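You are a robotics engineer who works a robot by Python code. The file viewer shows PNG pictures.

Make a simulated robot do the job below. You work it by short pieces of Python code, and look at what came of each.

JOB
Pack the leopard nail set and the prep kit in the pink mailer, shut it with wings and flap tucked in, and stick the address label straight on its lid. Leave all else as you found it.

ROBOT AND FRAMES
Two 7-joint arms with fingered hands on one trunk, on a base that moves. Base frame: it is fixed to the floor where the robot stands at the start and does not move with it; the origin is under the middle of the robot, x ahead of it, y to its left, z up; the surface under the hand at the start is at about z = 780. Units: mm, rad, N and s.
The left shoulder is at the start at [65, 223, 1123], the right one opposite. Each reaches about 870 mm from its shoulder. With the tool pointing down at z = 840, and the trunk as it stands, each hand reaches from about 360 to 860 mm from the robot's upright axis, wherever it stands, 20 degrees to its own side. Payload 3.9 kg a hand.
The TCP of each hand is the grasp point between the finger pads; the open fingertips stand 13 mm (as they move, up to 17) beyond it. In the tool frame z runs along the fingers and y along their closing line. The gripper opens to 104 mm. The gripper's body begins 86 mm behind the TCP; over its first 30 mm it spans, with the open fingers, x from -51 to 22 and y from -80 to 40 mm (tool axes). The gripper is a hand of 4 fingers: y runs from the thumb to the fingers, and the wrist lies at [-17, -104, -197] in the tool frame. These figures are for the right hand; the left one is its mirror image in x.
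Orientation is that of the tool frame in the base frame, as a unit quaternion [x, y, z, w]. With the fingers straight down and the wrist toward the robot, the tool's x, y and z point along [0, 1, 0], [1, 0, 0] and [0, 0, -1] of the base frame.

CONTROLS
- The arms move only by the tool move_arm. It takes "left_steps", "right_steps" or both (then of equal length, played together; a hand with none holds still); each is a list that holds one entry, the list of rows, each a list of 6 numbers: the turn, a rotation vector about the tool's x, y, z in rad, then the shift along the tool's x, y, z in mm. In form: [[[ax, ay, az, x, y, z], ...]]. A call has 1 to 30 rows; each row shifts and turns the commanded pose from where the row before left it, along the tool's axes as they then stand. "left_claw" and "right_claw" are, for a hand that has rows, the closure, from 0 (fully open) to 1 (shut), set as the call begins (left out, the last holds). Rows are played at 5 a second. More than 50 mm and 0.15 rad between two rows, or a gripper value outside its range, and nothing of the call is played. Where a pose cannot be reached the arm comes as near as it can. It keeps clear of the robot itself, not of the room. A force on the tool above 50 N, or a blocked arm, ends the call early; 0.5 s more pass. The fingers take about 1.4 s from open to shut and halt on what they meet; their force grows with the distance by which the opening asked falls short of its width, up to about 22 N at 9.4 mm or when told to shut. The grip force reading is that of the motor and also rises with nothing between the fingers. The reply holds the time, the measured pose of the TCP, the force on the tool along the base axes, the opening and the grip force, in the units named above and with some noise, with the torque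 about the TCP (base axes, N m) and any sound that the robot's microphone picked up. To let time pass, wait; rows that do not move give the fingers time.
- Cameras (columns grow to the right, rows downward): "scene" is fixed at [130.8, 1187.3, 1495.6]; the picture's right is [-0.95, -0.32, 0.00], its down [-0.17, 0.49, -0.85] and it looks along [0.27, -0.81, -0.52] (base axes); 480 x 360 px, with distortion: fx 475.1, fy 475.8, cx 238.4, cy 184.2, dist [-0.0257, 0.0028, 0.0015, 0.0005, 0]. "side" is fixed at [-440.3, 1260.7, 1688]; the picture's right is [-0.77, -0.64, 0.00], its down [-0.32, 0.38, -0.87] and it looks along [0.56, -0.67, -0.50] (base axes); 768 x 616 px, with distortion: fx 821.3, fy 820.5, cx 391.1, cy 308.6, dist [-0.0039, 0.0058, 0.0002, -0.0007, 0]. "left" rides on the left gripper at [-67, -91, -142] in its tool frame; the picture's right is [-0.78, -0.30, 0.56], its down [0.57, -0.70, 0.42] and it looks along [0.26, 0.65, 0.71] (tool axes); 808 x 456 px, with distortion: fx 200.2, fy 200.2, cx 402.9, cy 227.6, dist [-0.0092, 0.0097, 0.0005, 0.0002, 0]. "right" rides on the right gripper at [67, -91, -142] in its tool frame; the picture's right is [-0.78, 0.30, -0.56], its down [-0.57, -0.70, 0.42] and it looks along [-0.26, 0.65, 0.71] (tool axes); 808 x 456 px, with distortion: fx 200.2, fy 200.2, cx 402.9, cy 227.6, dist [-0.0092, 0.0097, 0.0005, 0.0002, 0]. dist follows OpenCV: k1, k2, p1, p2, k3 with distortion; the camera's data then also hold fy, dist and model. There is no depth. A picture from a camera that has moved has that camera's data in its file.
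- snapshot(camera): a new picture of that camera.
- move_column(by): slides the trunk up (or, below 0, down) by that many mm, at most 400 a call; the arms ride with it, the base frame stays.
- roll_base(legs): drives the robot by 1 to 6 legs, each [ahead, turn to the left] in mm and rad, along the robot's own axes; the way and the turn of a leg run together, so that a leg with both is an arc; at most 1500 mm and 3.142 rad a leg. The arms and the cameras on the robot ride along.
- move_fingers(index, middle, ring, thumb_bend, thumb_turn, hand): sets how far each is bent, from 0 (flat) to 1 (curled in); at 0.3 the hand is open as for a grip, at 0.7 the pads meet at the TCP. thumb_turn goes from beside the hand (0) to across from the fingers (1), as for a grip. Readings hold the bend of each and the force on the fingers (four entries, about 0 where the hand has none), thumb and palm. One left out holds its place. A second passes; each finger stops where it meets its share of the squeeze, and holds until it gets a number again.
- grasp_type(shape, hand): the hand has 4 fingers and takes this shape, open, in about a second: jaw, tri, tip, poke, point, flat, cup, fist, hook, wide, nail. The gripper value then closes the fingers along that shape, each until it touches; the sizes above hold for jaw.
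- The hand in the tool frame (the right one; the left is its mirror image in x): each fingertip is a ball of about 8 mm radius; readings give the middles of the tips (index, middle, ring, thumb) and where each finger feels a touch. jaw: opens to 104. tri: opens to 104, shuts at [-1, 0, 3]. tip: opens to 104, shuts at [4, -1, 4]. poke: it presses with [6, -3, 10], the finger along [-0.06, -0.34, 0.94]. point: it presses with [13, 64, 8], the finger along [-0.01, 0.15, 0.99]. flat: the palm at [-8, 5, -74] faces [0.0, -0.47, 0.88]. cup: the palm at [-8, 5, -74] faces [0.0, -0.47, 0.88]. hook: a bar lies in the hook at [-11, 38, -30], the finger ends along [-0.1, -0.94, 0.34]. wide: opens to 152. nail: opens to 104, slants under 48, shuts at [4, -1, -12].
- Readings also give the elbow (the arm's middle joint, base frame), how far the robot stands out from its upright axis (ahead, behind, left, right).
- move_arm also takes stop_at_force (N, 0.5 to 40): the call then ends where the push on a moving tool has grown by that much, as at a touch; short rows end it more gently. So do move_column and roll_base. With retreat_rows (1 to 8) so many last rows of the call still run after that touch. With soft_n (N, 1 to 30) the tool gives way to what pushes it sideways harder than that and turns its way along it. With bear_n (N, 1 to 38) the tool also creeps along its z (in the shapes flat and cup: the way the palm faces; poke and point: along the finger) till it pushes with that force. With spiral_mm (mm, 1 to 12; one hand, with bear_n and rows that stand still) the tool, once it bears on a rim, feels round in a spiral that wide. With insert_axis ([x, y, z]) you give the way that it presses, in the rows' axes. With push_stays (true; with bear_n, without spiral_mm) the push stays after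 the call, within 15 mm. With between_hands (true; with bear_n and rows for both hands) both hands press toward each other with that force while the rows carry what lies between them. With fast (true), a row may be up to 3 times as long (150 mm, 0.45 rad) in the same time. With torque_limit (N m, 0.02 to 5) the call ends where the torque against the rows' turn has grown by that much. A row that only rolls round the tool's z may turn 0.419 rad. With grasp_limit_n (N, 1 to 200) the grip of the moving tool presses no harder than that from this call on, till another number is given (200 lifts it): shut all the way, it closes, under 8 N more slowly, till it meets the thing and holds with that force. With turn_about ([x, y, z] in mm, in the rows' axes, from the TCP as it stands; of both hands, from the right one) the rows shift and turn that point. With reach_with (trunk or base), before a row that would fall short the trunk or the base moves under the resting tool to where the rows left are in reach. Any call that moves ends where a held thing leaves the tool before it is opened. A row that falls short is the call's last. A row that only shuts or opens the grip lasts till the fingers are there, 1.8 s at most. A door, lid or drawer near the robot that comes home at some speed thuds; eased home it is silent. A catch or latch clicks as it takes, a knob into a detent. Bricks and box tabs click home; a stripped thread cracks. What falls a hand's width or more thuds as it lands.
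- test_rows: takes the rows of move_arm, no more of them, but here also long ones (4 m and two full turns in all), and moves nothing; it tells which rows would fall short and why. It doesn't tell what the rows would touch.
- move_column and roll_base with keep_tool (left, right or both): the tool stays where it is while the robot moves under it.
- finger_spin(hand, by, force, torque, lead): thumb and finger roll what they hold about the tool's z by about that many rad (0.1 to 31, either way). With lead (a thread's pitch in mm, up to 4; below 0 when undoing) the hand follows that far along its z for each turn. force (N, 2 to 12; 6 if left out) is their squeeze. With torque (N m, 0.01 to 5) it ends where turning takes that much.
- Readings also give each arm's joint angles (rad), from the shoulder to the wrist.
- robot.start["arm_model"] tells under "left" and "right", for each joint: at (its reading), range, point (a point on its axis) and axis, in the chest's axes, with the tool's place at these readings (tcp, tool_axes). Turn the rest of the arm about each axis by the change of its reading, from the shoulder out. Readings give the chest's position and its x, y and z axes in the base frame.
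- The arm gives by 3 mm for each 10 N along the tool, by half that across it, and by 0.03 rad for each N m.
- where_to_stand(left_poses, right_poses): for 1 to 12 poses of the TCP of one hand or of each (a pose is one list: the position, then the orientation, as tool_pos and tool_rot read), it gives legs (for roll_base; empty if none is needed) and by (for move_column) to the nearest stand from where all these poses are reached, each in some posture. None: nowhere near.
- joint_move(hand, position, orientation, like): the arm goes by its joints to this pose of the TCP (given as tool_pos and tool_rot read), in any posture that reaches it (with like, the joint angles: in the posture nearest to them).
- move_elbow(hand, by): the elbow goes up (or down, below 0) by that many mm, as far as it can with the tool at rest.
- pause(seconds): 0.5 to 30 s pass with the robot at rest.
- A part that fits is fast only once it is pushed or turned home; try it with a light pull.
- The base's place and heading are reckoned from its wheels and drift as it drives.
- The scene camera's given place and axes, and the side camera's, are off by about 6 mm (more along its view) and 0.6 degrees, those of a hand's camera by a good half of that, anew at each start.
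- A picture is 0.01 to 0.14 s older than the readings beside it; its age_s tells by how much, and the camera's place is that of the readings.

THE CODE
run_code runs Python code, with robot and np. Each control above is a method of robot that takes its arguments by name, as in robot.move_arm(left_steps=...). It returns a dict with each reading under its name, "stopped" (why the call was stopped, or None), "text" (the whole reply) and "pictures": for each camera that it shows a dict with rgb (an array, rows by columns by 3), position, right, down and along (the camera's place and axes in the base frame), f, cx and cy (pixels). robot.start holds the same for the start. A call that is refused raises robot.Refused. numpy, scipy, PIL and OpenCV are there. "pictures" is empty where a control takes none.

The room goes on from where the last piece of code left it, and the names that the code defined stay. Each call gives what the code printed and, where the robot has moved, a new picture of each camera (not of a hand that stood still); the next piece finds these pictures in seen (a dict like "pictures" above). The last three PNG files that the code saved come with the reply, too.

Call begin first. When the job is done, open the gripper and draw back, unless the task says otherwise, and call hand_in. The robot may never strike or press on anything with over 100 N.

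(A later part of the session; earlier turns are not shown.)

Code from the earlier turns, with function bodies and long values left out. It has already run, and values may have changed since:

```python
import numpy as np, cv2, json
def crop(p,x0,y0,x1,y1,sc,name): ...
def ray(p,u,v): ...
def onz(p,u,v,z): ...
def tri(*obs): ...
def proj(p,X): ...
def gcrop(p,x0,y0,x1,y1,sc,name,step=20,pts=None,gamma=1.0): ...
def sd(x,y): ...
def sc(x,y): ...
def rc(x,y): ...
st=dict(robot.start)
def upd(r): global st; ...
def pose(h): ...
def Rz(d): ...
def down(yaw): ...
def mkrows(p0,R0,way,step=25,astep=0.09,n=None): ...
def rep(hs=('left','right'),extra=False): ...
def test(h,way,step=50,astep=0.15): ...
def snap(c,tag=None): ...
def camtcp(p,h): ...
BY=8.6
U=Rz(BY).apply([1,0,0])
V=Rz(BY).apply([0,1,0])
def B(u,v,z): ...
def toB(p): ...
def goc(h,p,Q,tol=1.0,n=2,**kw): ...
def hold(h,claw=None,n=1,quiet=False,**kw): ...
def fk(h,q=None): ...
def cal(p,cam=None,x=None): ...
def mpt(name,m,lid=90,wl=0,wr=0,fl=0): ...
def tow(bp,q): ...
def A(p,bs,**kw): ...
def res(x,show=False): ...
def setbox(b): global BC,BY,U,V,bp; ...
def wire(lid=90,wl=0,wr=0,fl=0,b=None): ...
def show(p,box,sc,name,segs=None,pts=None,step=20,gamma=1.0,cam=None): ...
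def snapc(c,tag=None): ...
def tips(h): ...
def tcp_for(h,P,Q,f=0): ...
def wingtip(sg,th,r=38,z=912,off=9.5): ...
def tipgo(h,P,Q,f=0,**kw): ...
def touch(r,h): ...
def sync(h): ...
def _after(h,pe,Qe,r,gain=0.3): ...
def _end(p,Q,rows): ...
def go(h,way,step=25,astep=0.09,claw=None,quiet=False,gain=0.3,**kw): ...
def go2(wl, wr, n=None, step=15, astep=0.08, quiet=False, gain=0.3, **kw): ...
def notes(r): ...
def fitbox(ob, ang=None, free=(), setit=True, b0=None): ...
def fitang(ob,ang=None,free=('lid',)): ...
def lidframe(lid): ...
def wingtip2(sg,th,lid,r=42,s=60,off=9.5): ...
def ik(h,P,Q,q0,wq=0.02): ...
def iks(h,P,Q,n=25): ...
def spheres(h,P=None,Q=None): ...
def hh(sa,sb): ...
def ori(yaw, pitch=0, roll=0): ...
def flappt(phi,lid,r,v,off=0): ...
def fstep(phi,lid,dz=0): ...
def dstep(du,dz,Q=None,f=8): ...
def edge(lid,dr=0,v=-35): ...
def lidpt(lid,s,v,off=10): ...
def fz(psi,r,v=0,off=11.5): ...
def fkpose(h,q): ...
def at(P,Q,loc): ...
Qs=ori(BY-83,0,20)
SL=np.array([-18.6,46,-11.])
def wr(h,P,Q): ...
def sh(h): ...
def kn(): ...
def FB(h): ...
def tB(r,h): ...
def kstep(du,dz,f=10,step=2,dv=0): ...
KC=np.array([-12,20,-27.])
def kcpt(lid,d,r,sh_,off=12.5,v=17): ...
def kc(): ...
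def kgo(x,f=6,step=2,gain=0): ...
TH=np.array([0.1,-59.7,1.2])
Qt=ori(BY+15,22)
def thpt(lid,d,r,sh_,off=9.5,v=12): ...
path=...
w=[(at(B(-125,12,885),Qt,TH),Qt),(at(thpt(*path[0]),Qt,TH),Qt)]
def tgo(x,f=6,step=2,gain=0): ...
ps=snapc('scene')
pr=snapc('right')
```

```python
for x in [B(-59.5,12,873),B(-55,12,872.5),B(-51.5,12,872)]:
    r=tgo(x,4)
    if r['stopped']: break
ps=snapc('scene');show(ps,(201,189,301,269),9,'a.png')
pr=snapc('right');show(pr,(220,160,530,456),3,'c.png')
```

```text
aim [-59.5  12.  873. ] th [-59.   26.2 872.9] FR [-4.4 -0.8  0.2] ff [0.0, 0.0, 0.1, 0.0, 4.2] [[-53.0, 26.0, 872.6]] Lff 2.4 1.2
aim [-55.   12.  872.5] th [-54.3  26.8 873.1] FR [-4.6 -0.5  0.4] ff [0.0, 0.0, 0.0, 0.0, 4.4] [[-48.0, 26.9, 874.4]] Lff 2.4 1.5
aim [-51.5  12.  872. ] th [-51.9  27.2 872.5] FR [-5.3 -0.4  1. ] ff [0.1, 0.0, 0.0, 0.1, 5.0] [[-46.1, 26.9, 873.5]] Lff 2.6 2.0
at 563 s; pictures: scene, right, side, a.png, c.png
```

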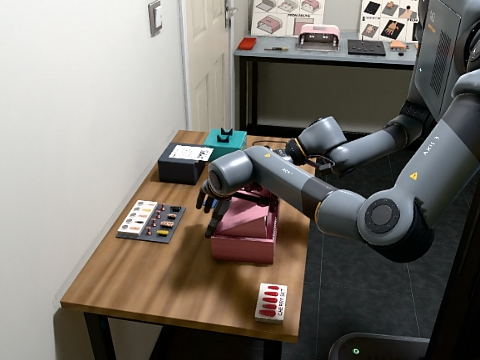

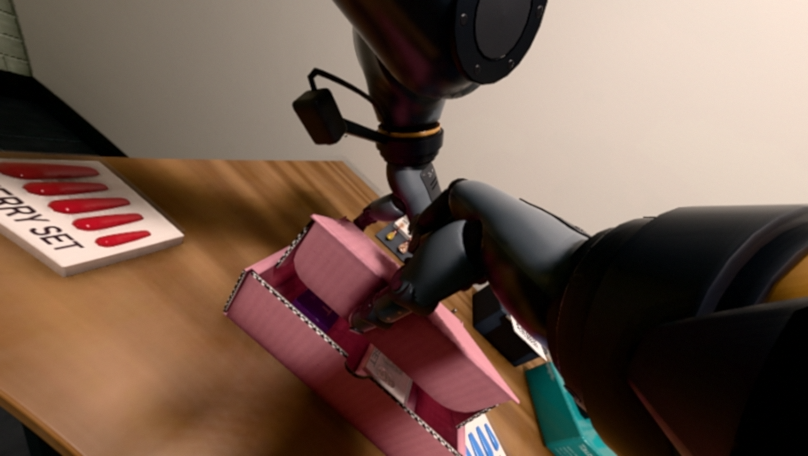

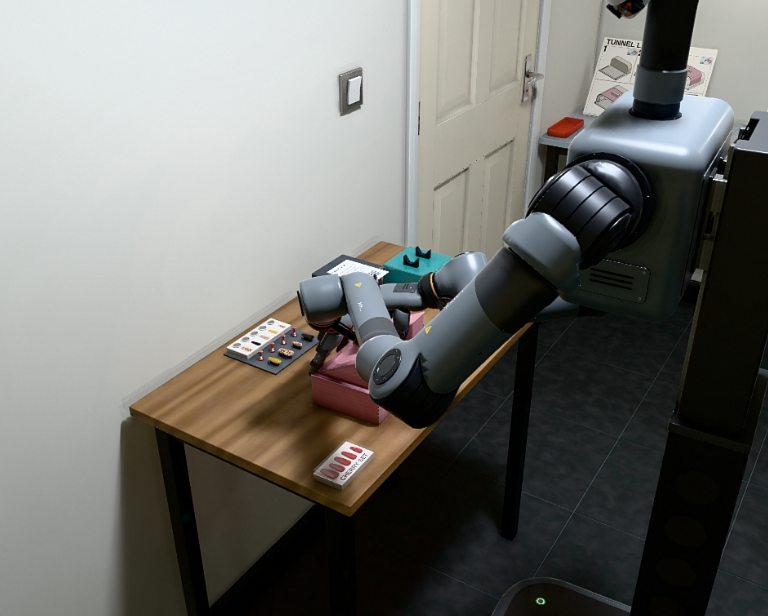

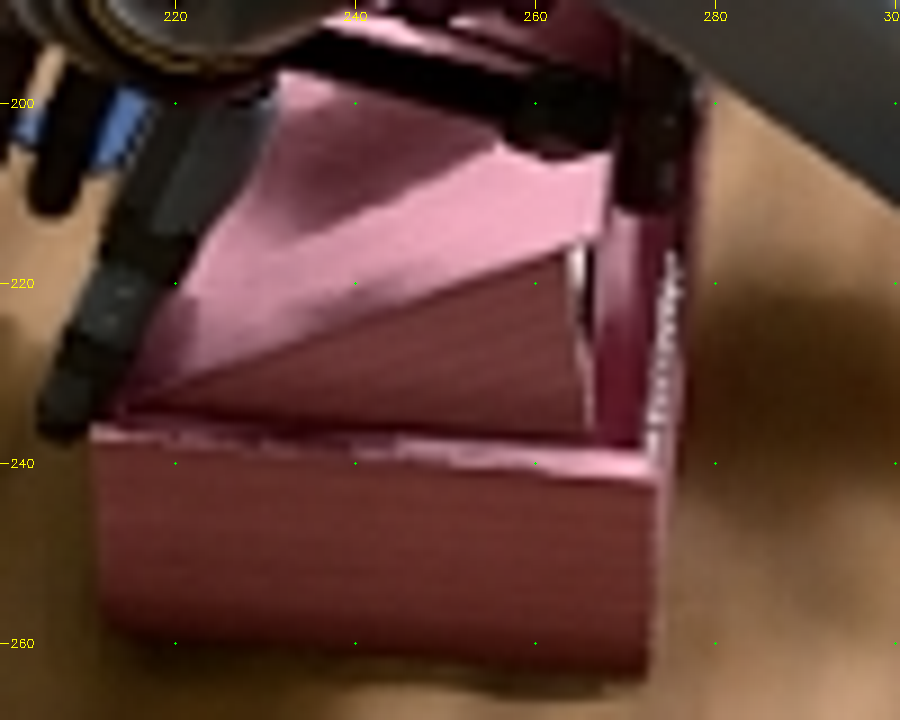

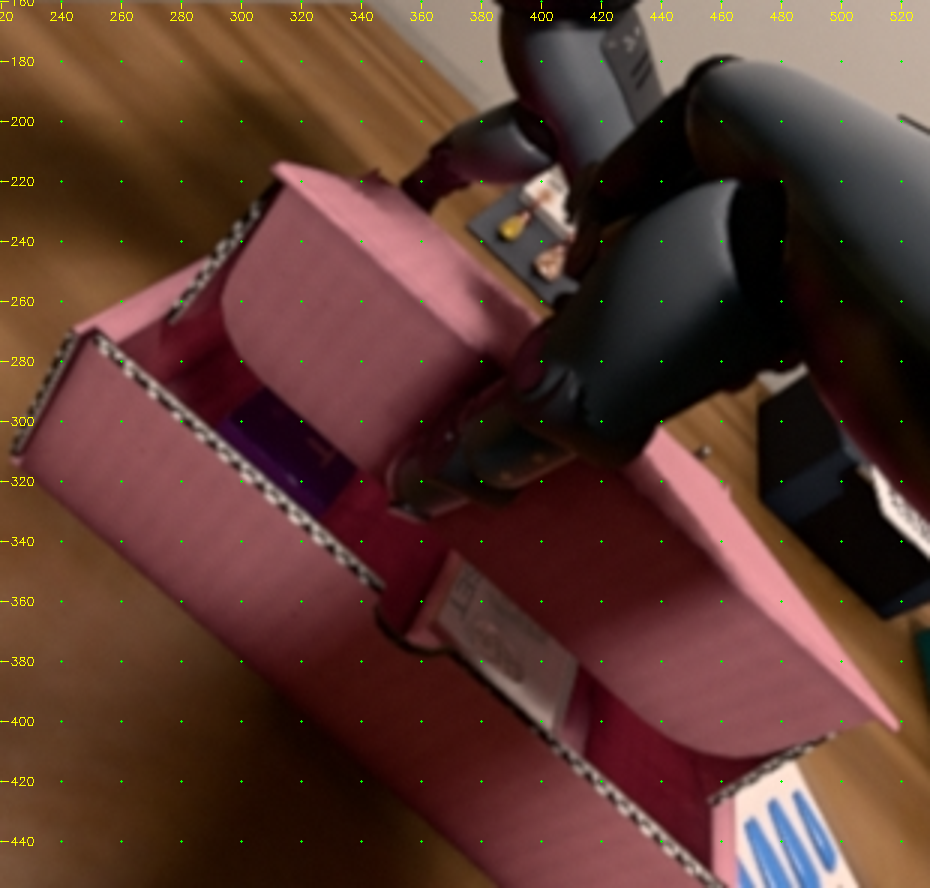

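```python
for x in [B(-54.5,12,867),B(-57,12,862),B(-59.5,12,857),B(-61.5,12,852.5)]:
    r=tgo(x,4)
    if r['stopped']: break
ps=snapc('scene');show(ps,(201,189,301,269),9,'a.png')
pr=snapc('right');show(pr,(220,160,530,456),3,'c.png')
```

```text
aim [-54.5  12.  867. ] th [-54.3  27.6 866.4] FR [-4.5  0.   1.2] ff [0.0, 0.0, 0.0, 0.0, 4.4] [[-47.8, 27.7, 867.3]] Lff 2.5 1.5
aim [-57.  12. 862.] th [-56.7  27.  863.8] FR [-4.3  0.3  1.2] ff [0.1, 0.1, 0.0, 0.1, 4.3] [[-49.4, 26.7, 863.5]] Lff 2.4 2.0
aim [-59.5  12.  857. ] th [-59.   26.  856.7] FR [-3.5 -0.4  0.8] ff [0.0, 0.0, 0.0, 0.0, 3.4] [[-52.1, 27.0, 857.4]] Lff 2.2 1.8
aim [-61.5  12.  852.5] th [-60.1  27.1 854. ] FR [-3.1 -0.6  1.5] ff [0.0, 0.0, 0.0, 0.1, 3.9] [[-54.6, 25.9, 851.3]] Lff 2.2 1.9
at 571 s; pictures: scene, right, side, a.png, c.png
```

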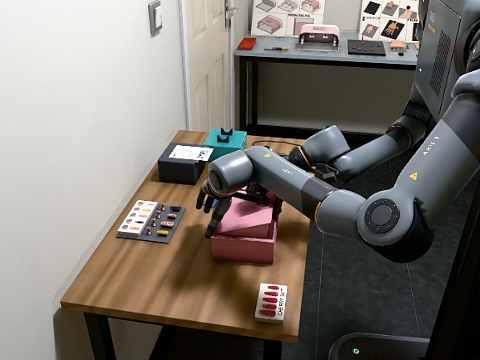

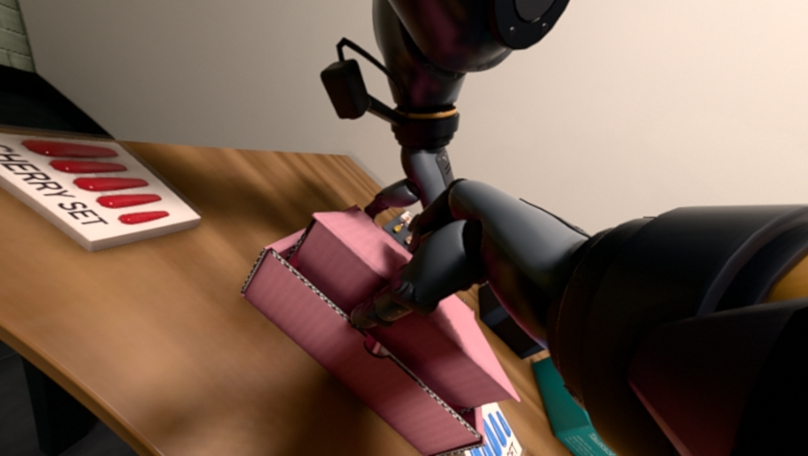

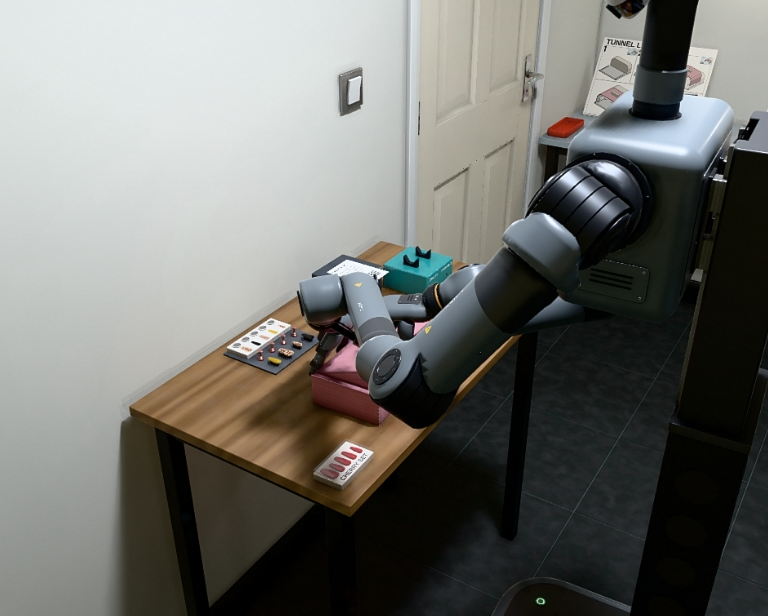

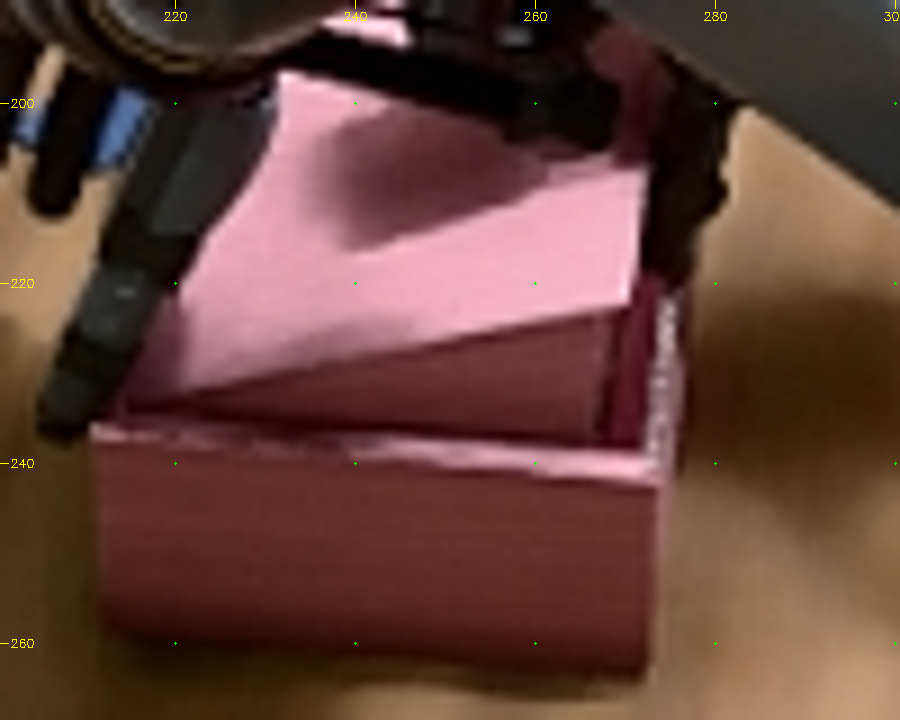

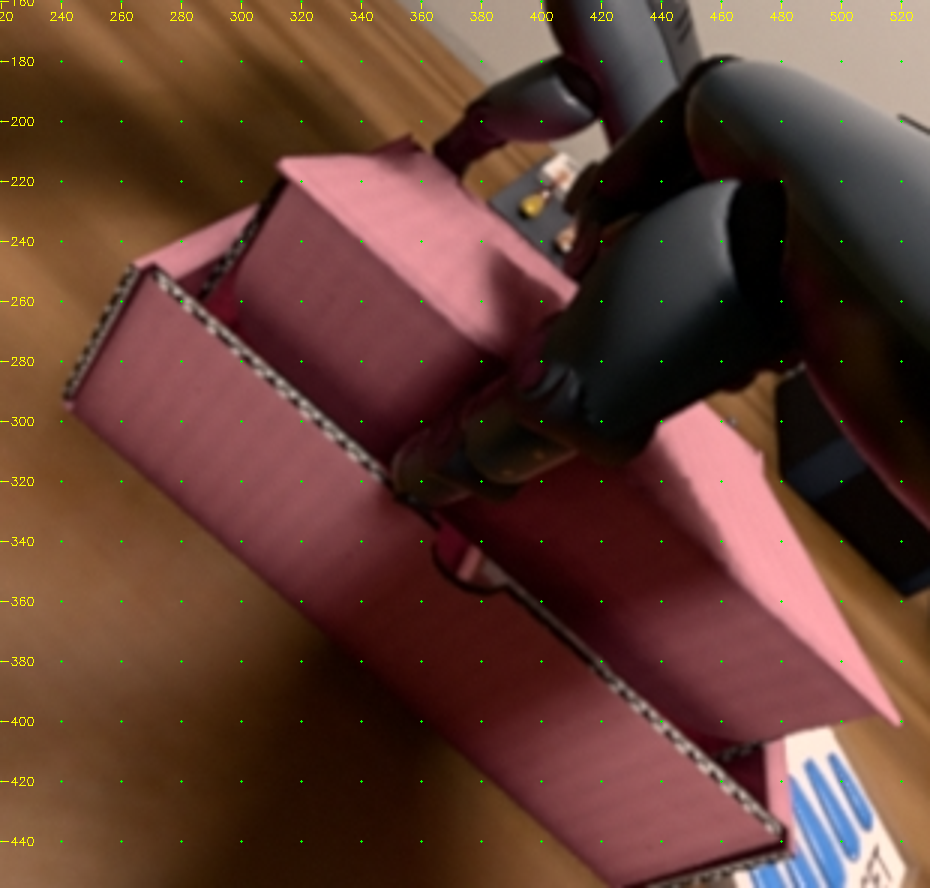

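```python
for x in [B(-65,12,852.3),B(-69,12,852.5),B(-78,12,854),B(-92,12,862)]:
    r=tgo(x,5)
    if r['stopped']: break
ps=snapc('scene');show(ps,(201,189,301,269),9,'a.png')
pr=snapc('right');show(pr,(220,160,530,456),3,'c.png')
```

```text
aim [-65.   12.  852.3] th [-59.5  28.  853.5] FR [-2.  -0.2  1.1] ff [0.0, 0.1, 0.0, 0.0, 3.0] [[-55.9, 26.7, 852.7]] Lff 1.9 1.5
aim [-69.   12.  852.5] th [-65.2  26.1 853.3] FR [-1.5 -0.5  0.2] ff [0.1, 0.0, 0.0, 0.1, 1.7] [[-58.3, 27.0, 853.5]] Lff 1.7 0.9
aim [-78.  12. 854.] th [-71.6  30.3 856.1] FR [-0.2 -0.2 -0.1] ff [0.0, 0.0, 0.1, 0.1, 0.0] [] Lff 0.3 0.3
aim [-92.  12. 862.] th [-86.2  28.8 863.4] FR [-0.2  0.2 -0.2] ff [0.0, 0.0, 0.0, 0.1, 0.1] [] Lff 0.3 0.1
at 581 s; pictures: scene, right, left, side, a.png, c.png
```

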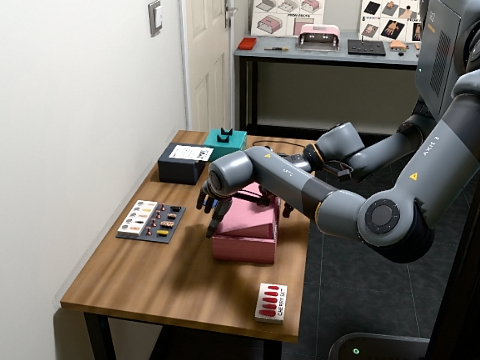

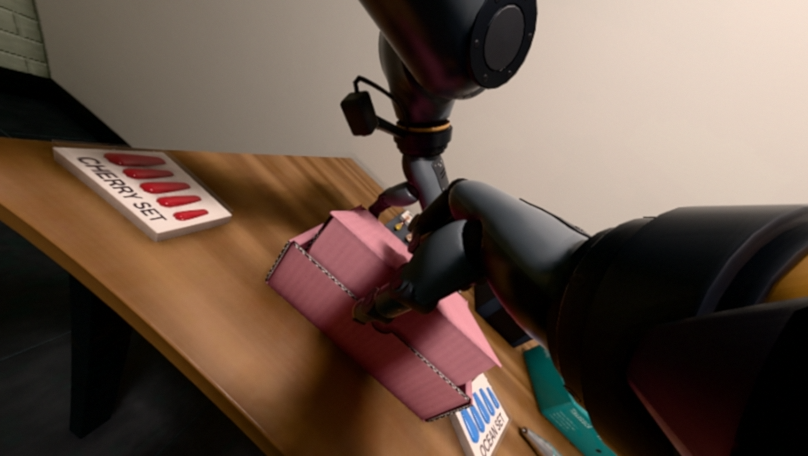

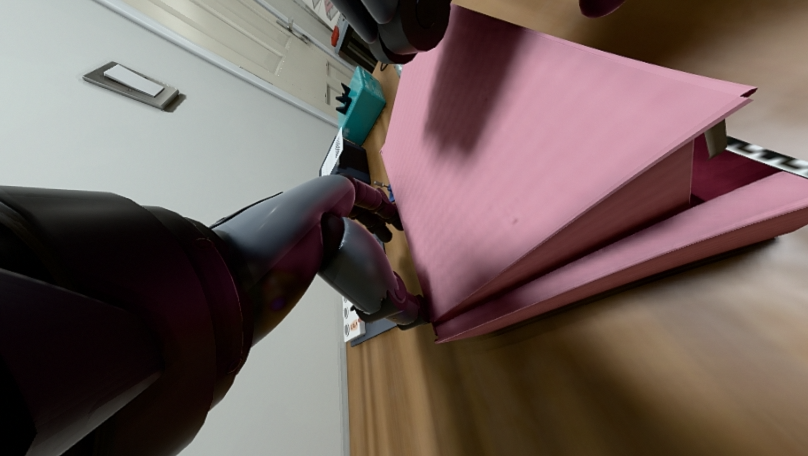

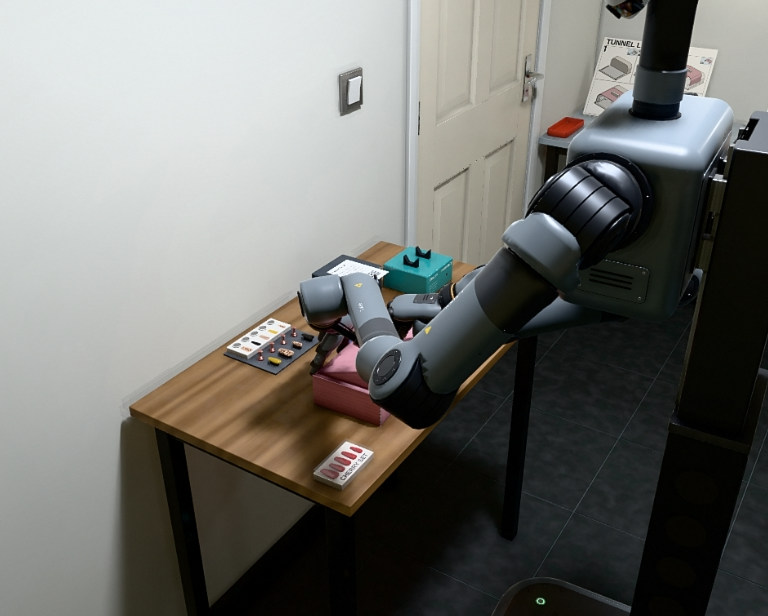

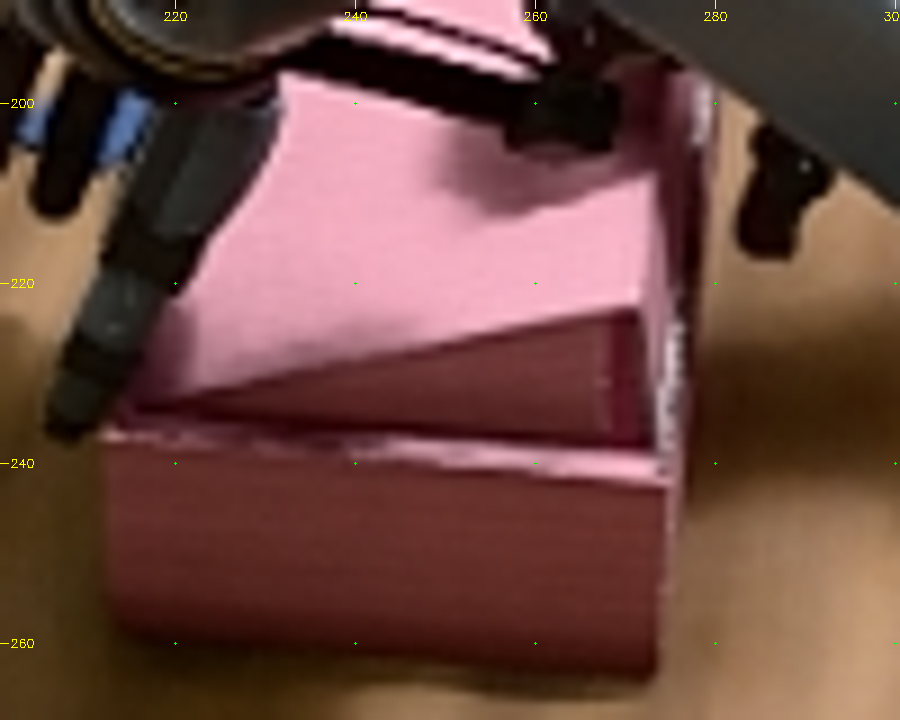

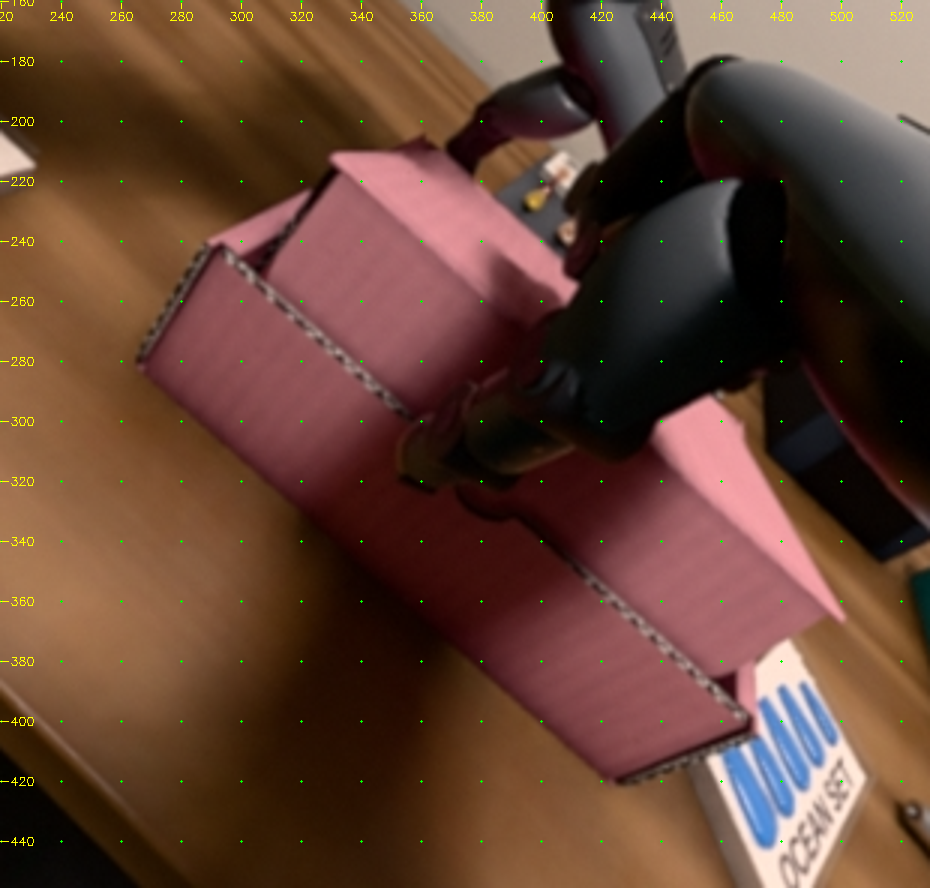

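```python
Qv=down(BY-88)
wl=[(at(x,Qs,SL),Qs) for x in [B(84,-5,843),B(98,-5,900),B(100,60,935)]]+[(B(70,170,935),Qv)]
test('left',wl)
r=go('left',wl[:1],step=5,quiet=True)
r=go('left',wl[1:],step=20)
pl=snapc('left');show(pl,(380,60,600,280),4,'a.png')
```

```text
every row is in reach
left fingertips at the last pose, as now bent (base frame): [[448.0, 413.0, 931.0], [470.0, 417.0, 931.0], [491.0, 421.0, 935.0], [439.0, 502.0, 933.0]]
left pos [450.8 457.6 936.3] z [-0. -0. -1.] y [ 0.22 -0.97  0.  ] F [0.9, 0.0, -0.5] w 69.5 g 0.1 ff [0.0, 0.0, 0.0, 0.0, 0.0, 0.0]
at 584 s; pictures: scene, left, side, a.png
```

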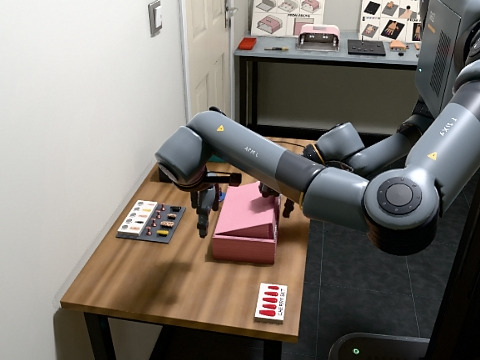

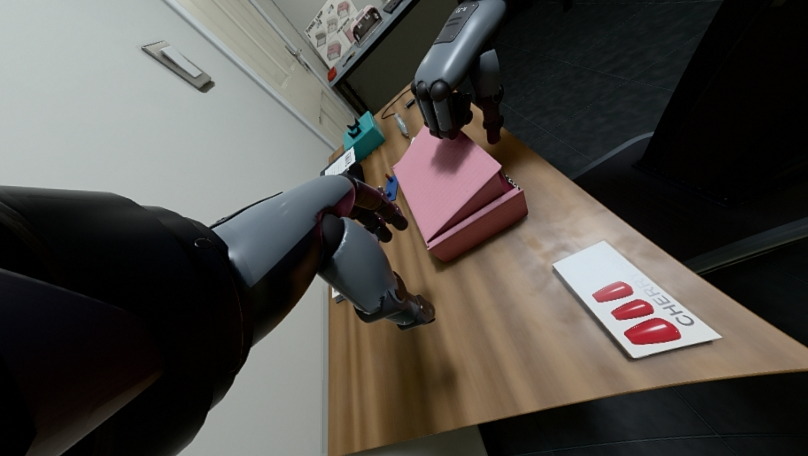

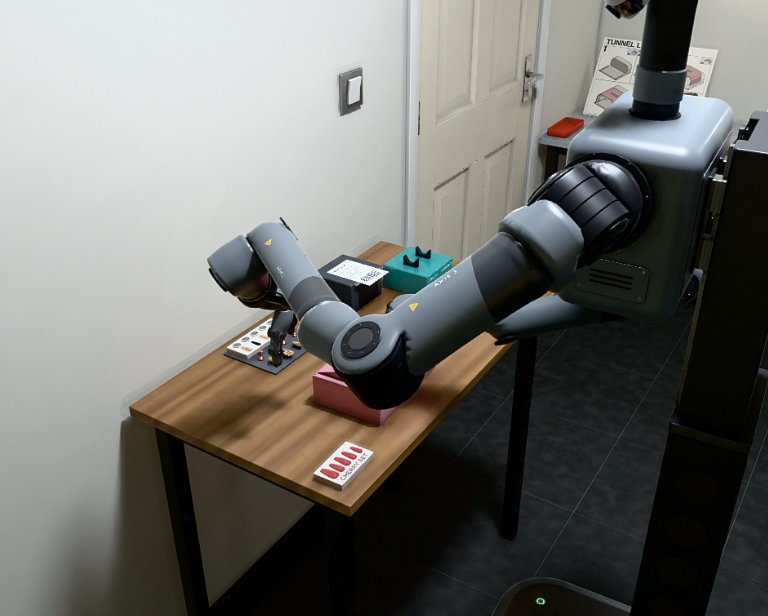

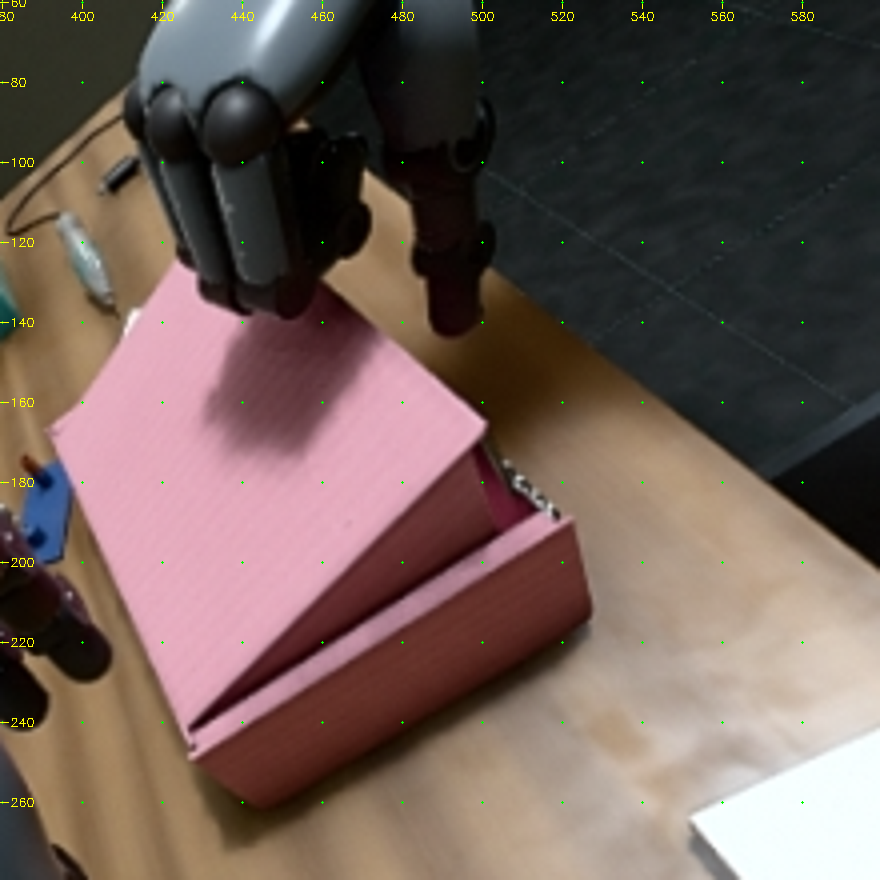

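```python
Qk=ori(BY+12,8)
print(kc())
wp=[(at(B(-28,12,915),Qk,KC),Qk)]
test('right',wp+[(at(B(-36,12,852),Qk,KC),Qk)])
r=go('right',wp,step=8,quiet=True,stop_at_force=3)
for x in [B(-29,12,895),B(-31,12,885),B(-33,12,875),B(-34.5,12,866)]:
    r=kgo(x,7,2.5)
    if 'sound' in r['text'] or 'click' in r['text']: print(r['text'])
    if r['stopped']: break
pl=snapc('left');show(pl,(380,80,600,280),4,'a.png')
```

```text
[-29.1  17.5 918.8]
every row is in reach
right fingertips at the last pose, as now bent (base frame): [[340.0, 290.0, 876.0], [346.0, 272.0, 876.0], [351.0, 254.0, 881.0], [306.0, 283.0, 811.0]]
aim [-29.  12. 895.] kc [-30.   11.6 893.9] FR [-0.5 -0.  -0.3] FL [ 0.6  0.3 -0.5] ff [0.0, 0.0, 0.1] [] Ltip [ 62.3 124.9 932.2]
aim [-31.  12. 885.] kc [-32.1  12.5 883.9] FR [-0.2  0.1  1.1] FL [-0.1  0.4  0.5] ff [0.0, 0.7, 0.0] [[-57.4, 8.2, 883.7]] Ltip [ 62.3 125.  932.2]
aim [-33.  12. 875.] kc [-35.   12.3 875.8] FR [ 0.6 -1.4  0.1] FL [0.3 0.3 0.8] ff [0.0, 0.2, 0.1] [] Ltip [ 62.4 125.  932.1]
aim [-34.5  12.  866. ] kc [-35.2  13.1 866.2] FR [1.3 0.1 1.9] FL [-0.7  0.3  0.3] ff [0.0, 1.7, 0.1] [[-35.3, 13.9, 860.9]] Ltip [ 62.3 125.  932.2]
at 592 s; pictures: scene, right, side, a.png
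```

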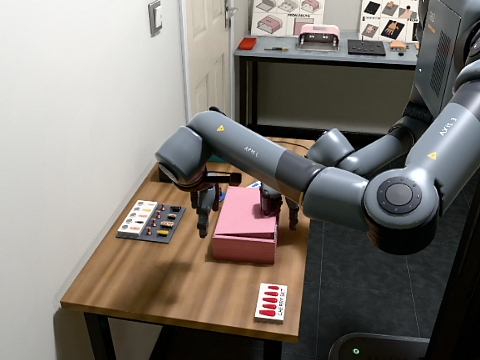

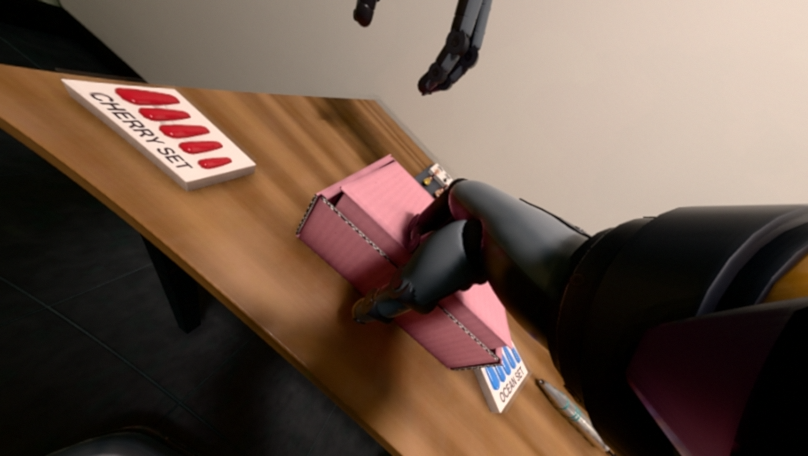

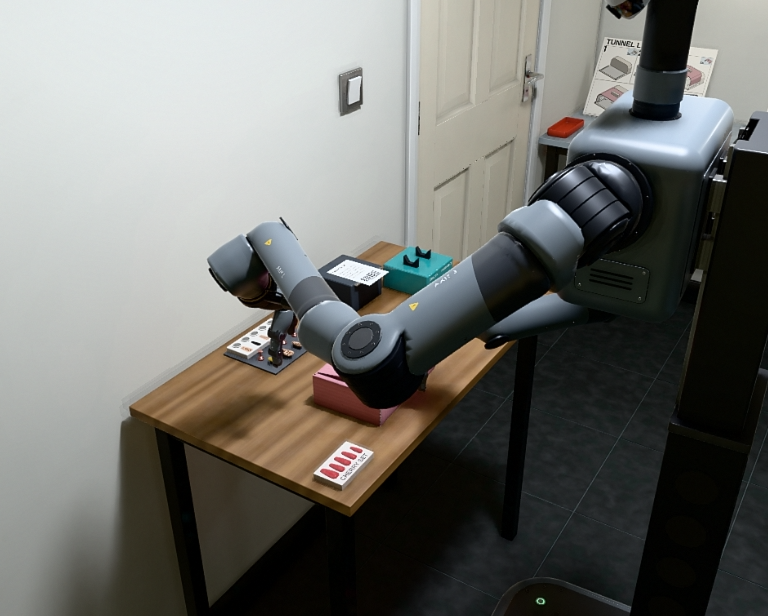

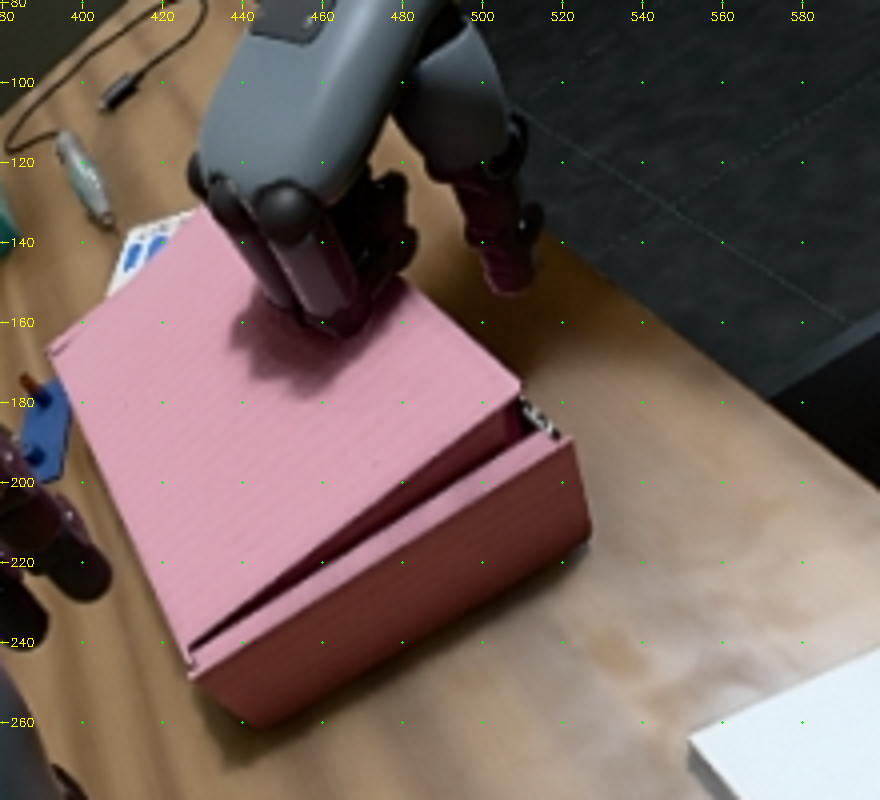

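```python
for x in [B(-35.5,12,861),B(-36,12,857),B(-36.3,12,853),B(-36.5,12,850),B(-36.5,12,847),B(-36.5,12,844),B(-36.5,12,841)]:
    r=kgo(x,7,1.5)
    for l in r['text'].split('\n'):
        if 'sound' in l or 'click' in l or 'heard' in l: print('  >>',l)
    if r['stopped'] or FB('right')[2]>9: break
pl=snapc('left');show(pl,(380,80,600,280),4,'a.png')
pr=snapc('right');show(pr,(260,110,550,400),3,'c.png')
```

```text
aim [-35.5  12.  861. ] kc [-35.5  12.8 861.3] FR [ 0.2 -0.1  1.8] FL [0.3 0.5 0.1] ff [0.0, 1.5, 0.0] [[-35.1, 14.4, 856.7]] Ltip [ 62.3 125.  932.2]
aim [-36.  12. 857.] kc [-36.7  14.4 857.7] FR [ 0.3 -0.3  1.8] FL [-0.3  0.4 -0.6] ff [0.0, 2.0, 0.0] [[-33.1, 16.2, 853.9]] Ltip [ 62.1 124.9 932.4]
aim [-36.3  12.  853. ] kc [-37.1  13.3 852.8] FR [-1.3  0.7  1.6] FL [ 0.6  0.2 -0.1] ff [0.0, 2.0, 0.0] [[-33.1, 15.2, 847.1]] Ltip [ 62.1 124.9 932.4]
aim [-36.5  12.  850. ] kc [-37.2  13.  850.8] FR [-0.7 -1.1  1.6] FL [0.3 0.5 0.4] ff [0.1, 1.1, 0.0] [[-36.1, 14.5, 846.3]] Ltip [ 62.2 124.9 932.4]
aim [-36.5  12.  847. ] kc [-36.6  12.9 845.9] FR [ 1.  -0.2  1.5] FL [ 0.6 -0.1  0.4] ff [0.0, 1.2, 0.0] [[-39.5, 13.3, 841.2]] Ltip [ 62.3 125.1 932.2]
aim [-36.5  12.  844. ] kc [-34.4  13.6 846.6] FR [ 2.2 -0.5  5.3] FL [-0.5  0.5  0.7] ff [0.0, 5.3, 0.1] [[-33.6, 15.3, 841.3]] Ltip [ 62.2 125.1 932.1]
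   > right_touch: [-, [-11.4, 23.0, -21.1], -, -]
   > stopped in row 2 (right hand): the force on the tool changed by as much as was asked; the commanded pose now lies on the row's line, as far along as the tool got
aim [-36.5  12.  841. ] kc [-37.2  13.9 847.3] FR [0.7 0.9 1. ] FL [-0.5 -0.1  1. ] ff [0.0, 2.1, 0.0] [[-33.6, 15.3, 841.9]] Ltip [ 61.8 125.6 932.6]
at 599 s; pictures: scene, right, side, a.png, c.png
```

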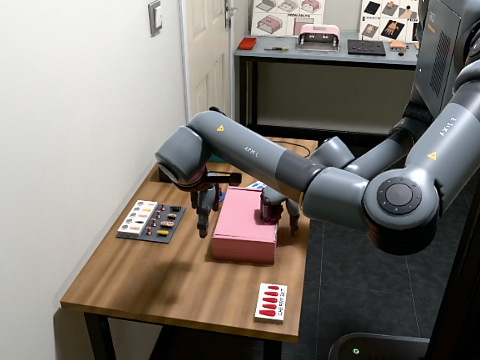

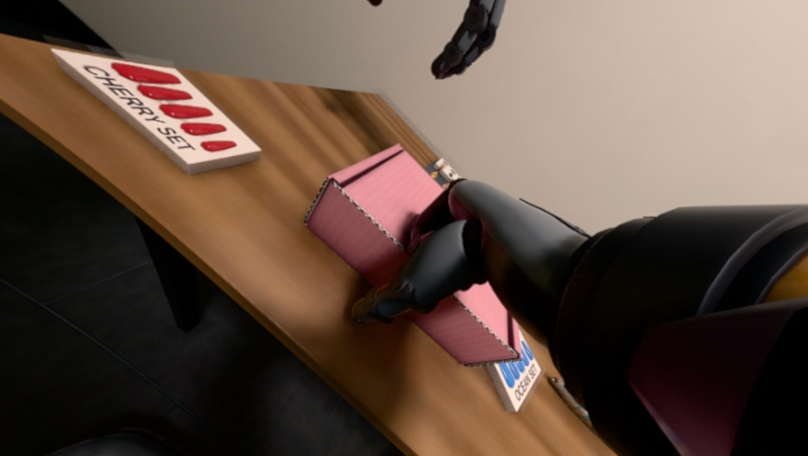

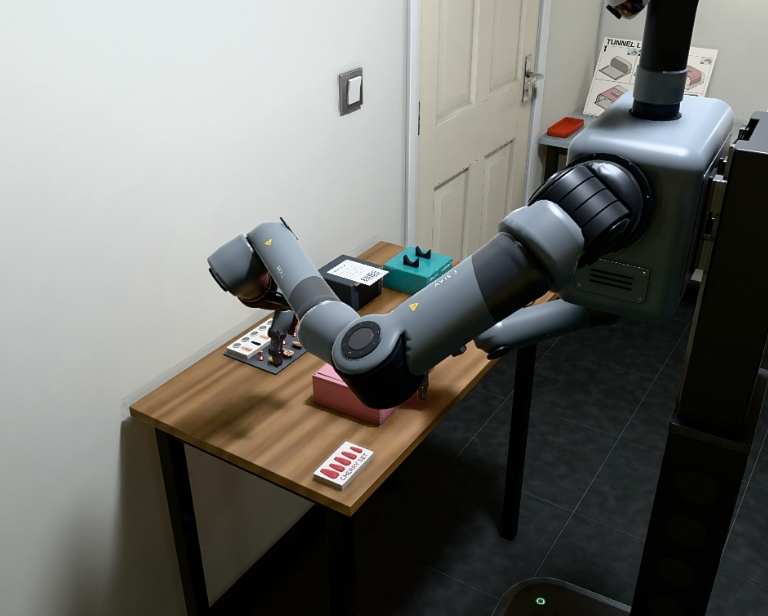

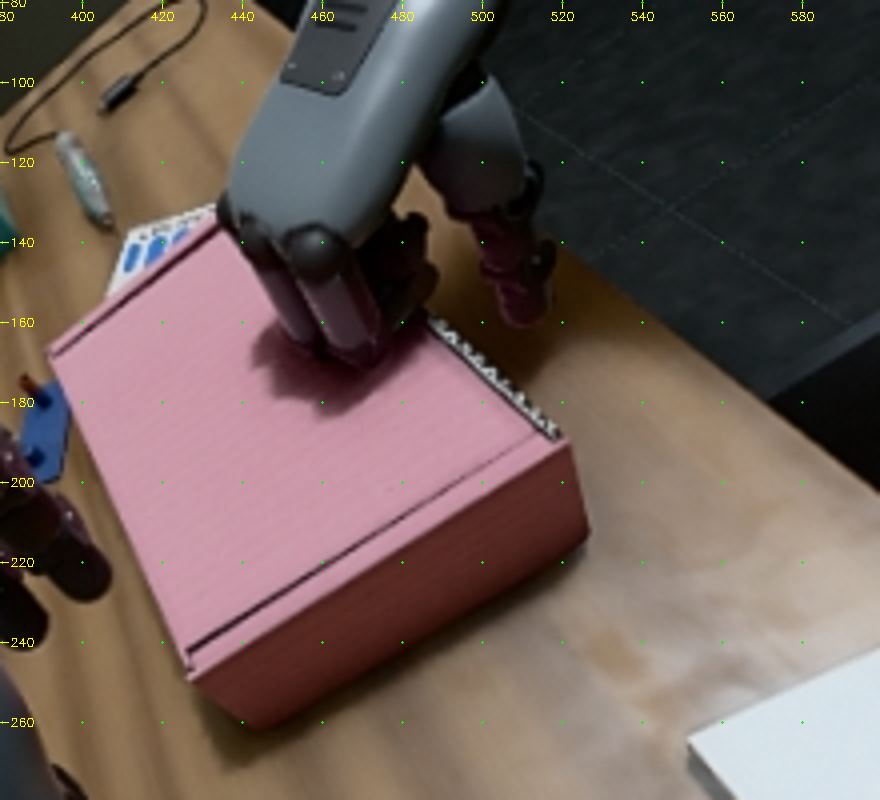

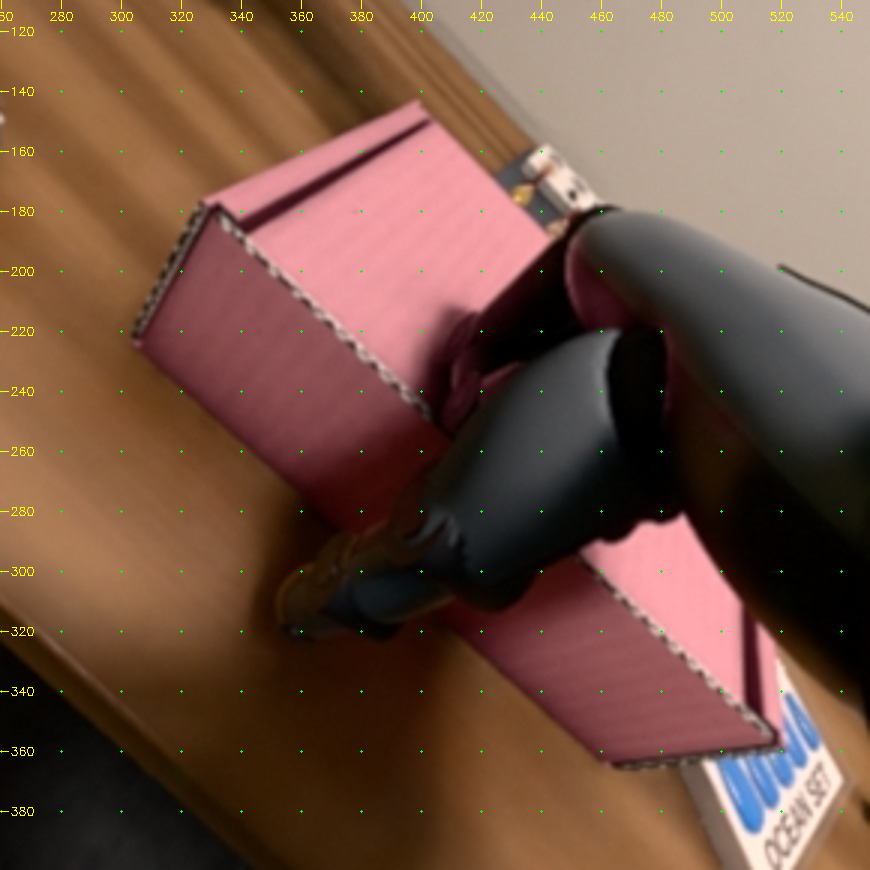

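```python
r=hold('right',n=20,bear_n=6)
print(r['text'][-600:])
sync('right')
for x in [B(-36.5,12,851),B(-36.5,12,858),B(-35,12,870),B(-30,12,900)]:
    r=kgo(x,12,3)
upd(robot.pause(seconds=3))
pl=snapc('left');show(pl,(380,80,600,280),4,'a.png')
pr=snapc('right');show(pr,(260,130,550,420),3,'c.png')
ps=snapc('scene');show(ps,(201,179,301,269),9,'b.png')
```

```text
> right_touch: [-, [-11.3, 22.3, -22.2], -, -]
right pos [355.6 290.3 818.2] z [ 0.14  0.06 -0.99] y [0.91 0.38 0.15] F [3.0, 0.7, 6.3] w 59.6 g 3.0 ff [0.1, 5.8, 0.0, 0.0, 0.1, 0.1]
   tips [[8.8, -5.4, -55.7], [-11.0, -8.3, -54.4], [-30.3, -9.2, -61.2], [13.9, -49.2, 4.5]] bend [1.0, 0.99, 1.0, 0.36, 0.9] q [-0.115, 0.223, -0.941, 1.784, -0.569, -0.983, 0.932] elbow [48.3, -62.2, 1003.5]
.0, 0.0, 0.1, 0.1]
right_fingertips: [[8.8, -5.4, -55.7], [-11.0, -8.3, -54.4], [-30.3, -9.2, -61.2], [13.9, -49.2, 4.5]]
right_touch: [-, [-11.3, 22.3, -22.2], -, -]
right_joint angles: [-0.115, 0.223, -0.941, 1.784, -0.569, -0.983, 0.932]
right_elbow: [48.3, -62.2, 1003.5]
right joints allow a turn about the tool's z of: [0.698, -5.236]
trunk travel left (down, up): [-742.0, 198.0]
robot x, y, heading: [-59.6, 185.5, 0.203]
stands out: [616.0, 244.0, 491.0, 331.0]
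chest position: [-58.1, 185.0, 1288.6]
chest axes: [[0.9787, 0.2052, 0.0002], [-0.2052, 0.9787, -0.0002], [-0.0002, 0.0001, 1.0]]
aim [-36.5  12.  851. ] kc [-36.4  10.8 848.5] FR [-0.6  0.2  1.8] FL [-0.4 -0.2 -0.4] ff [0.0, 2.4, 0.1] [[-31.9, 12.3, 843.3]] Ltip [ 62.1 125.4 932.6]
aim [-36.5  12.  858. ] kc [-39.   10.9 855. ] FR [-1.1 -0.8  0.1] FL [-0.   0.4 -0.7] ff [0.0, 0.5, 0.0] [[-37.4, 12.8, 849.8]] Ltip [ 62.3 125.6 932.4]
aim [-35.  12. 870.] kc [-35.9  11.6 865.2] FR [0.9 0.8 0.6] FL [ 0.   0.  -0.2] ff [0.0, 0.0, 0.1] [] Ltip [ 61.7 125.4 932.3]
aim [-30.  12. 900.] kc [-29.9  10.2 896.7] FR [0.3 0.7 0.1] FL [-1.4 -0.3  0.1] ff [0.0, 0.0, 0.1] [] Ltip [ 61.8 125.5 932.3]
at 613 s; pictures: scene, right, side, a.png, c.png, b.png
```

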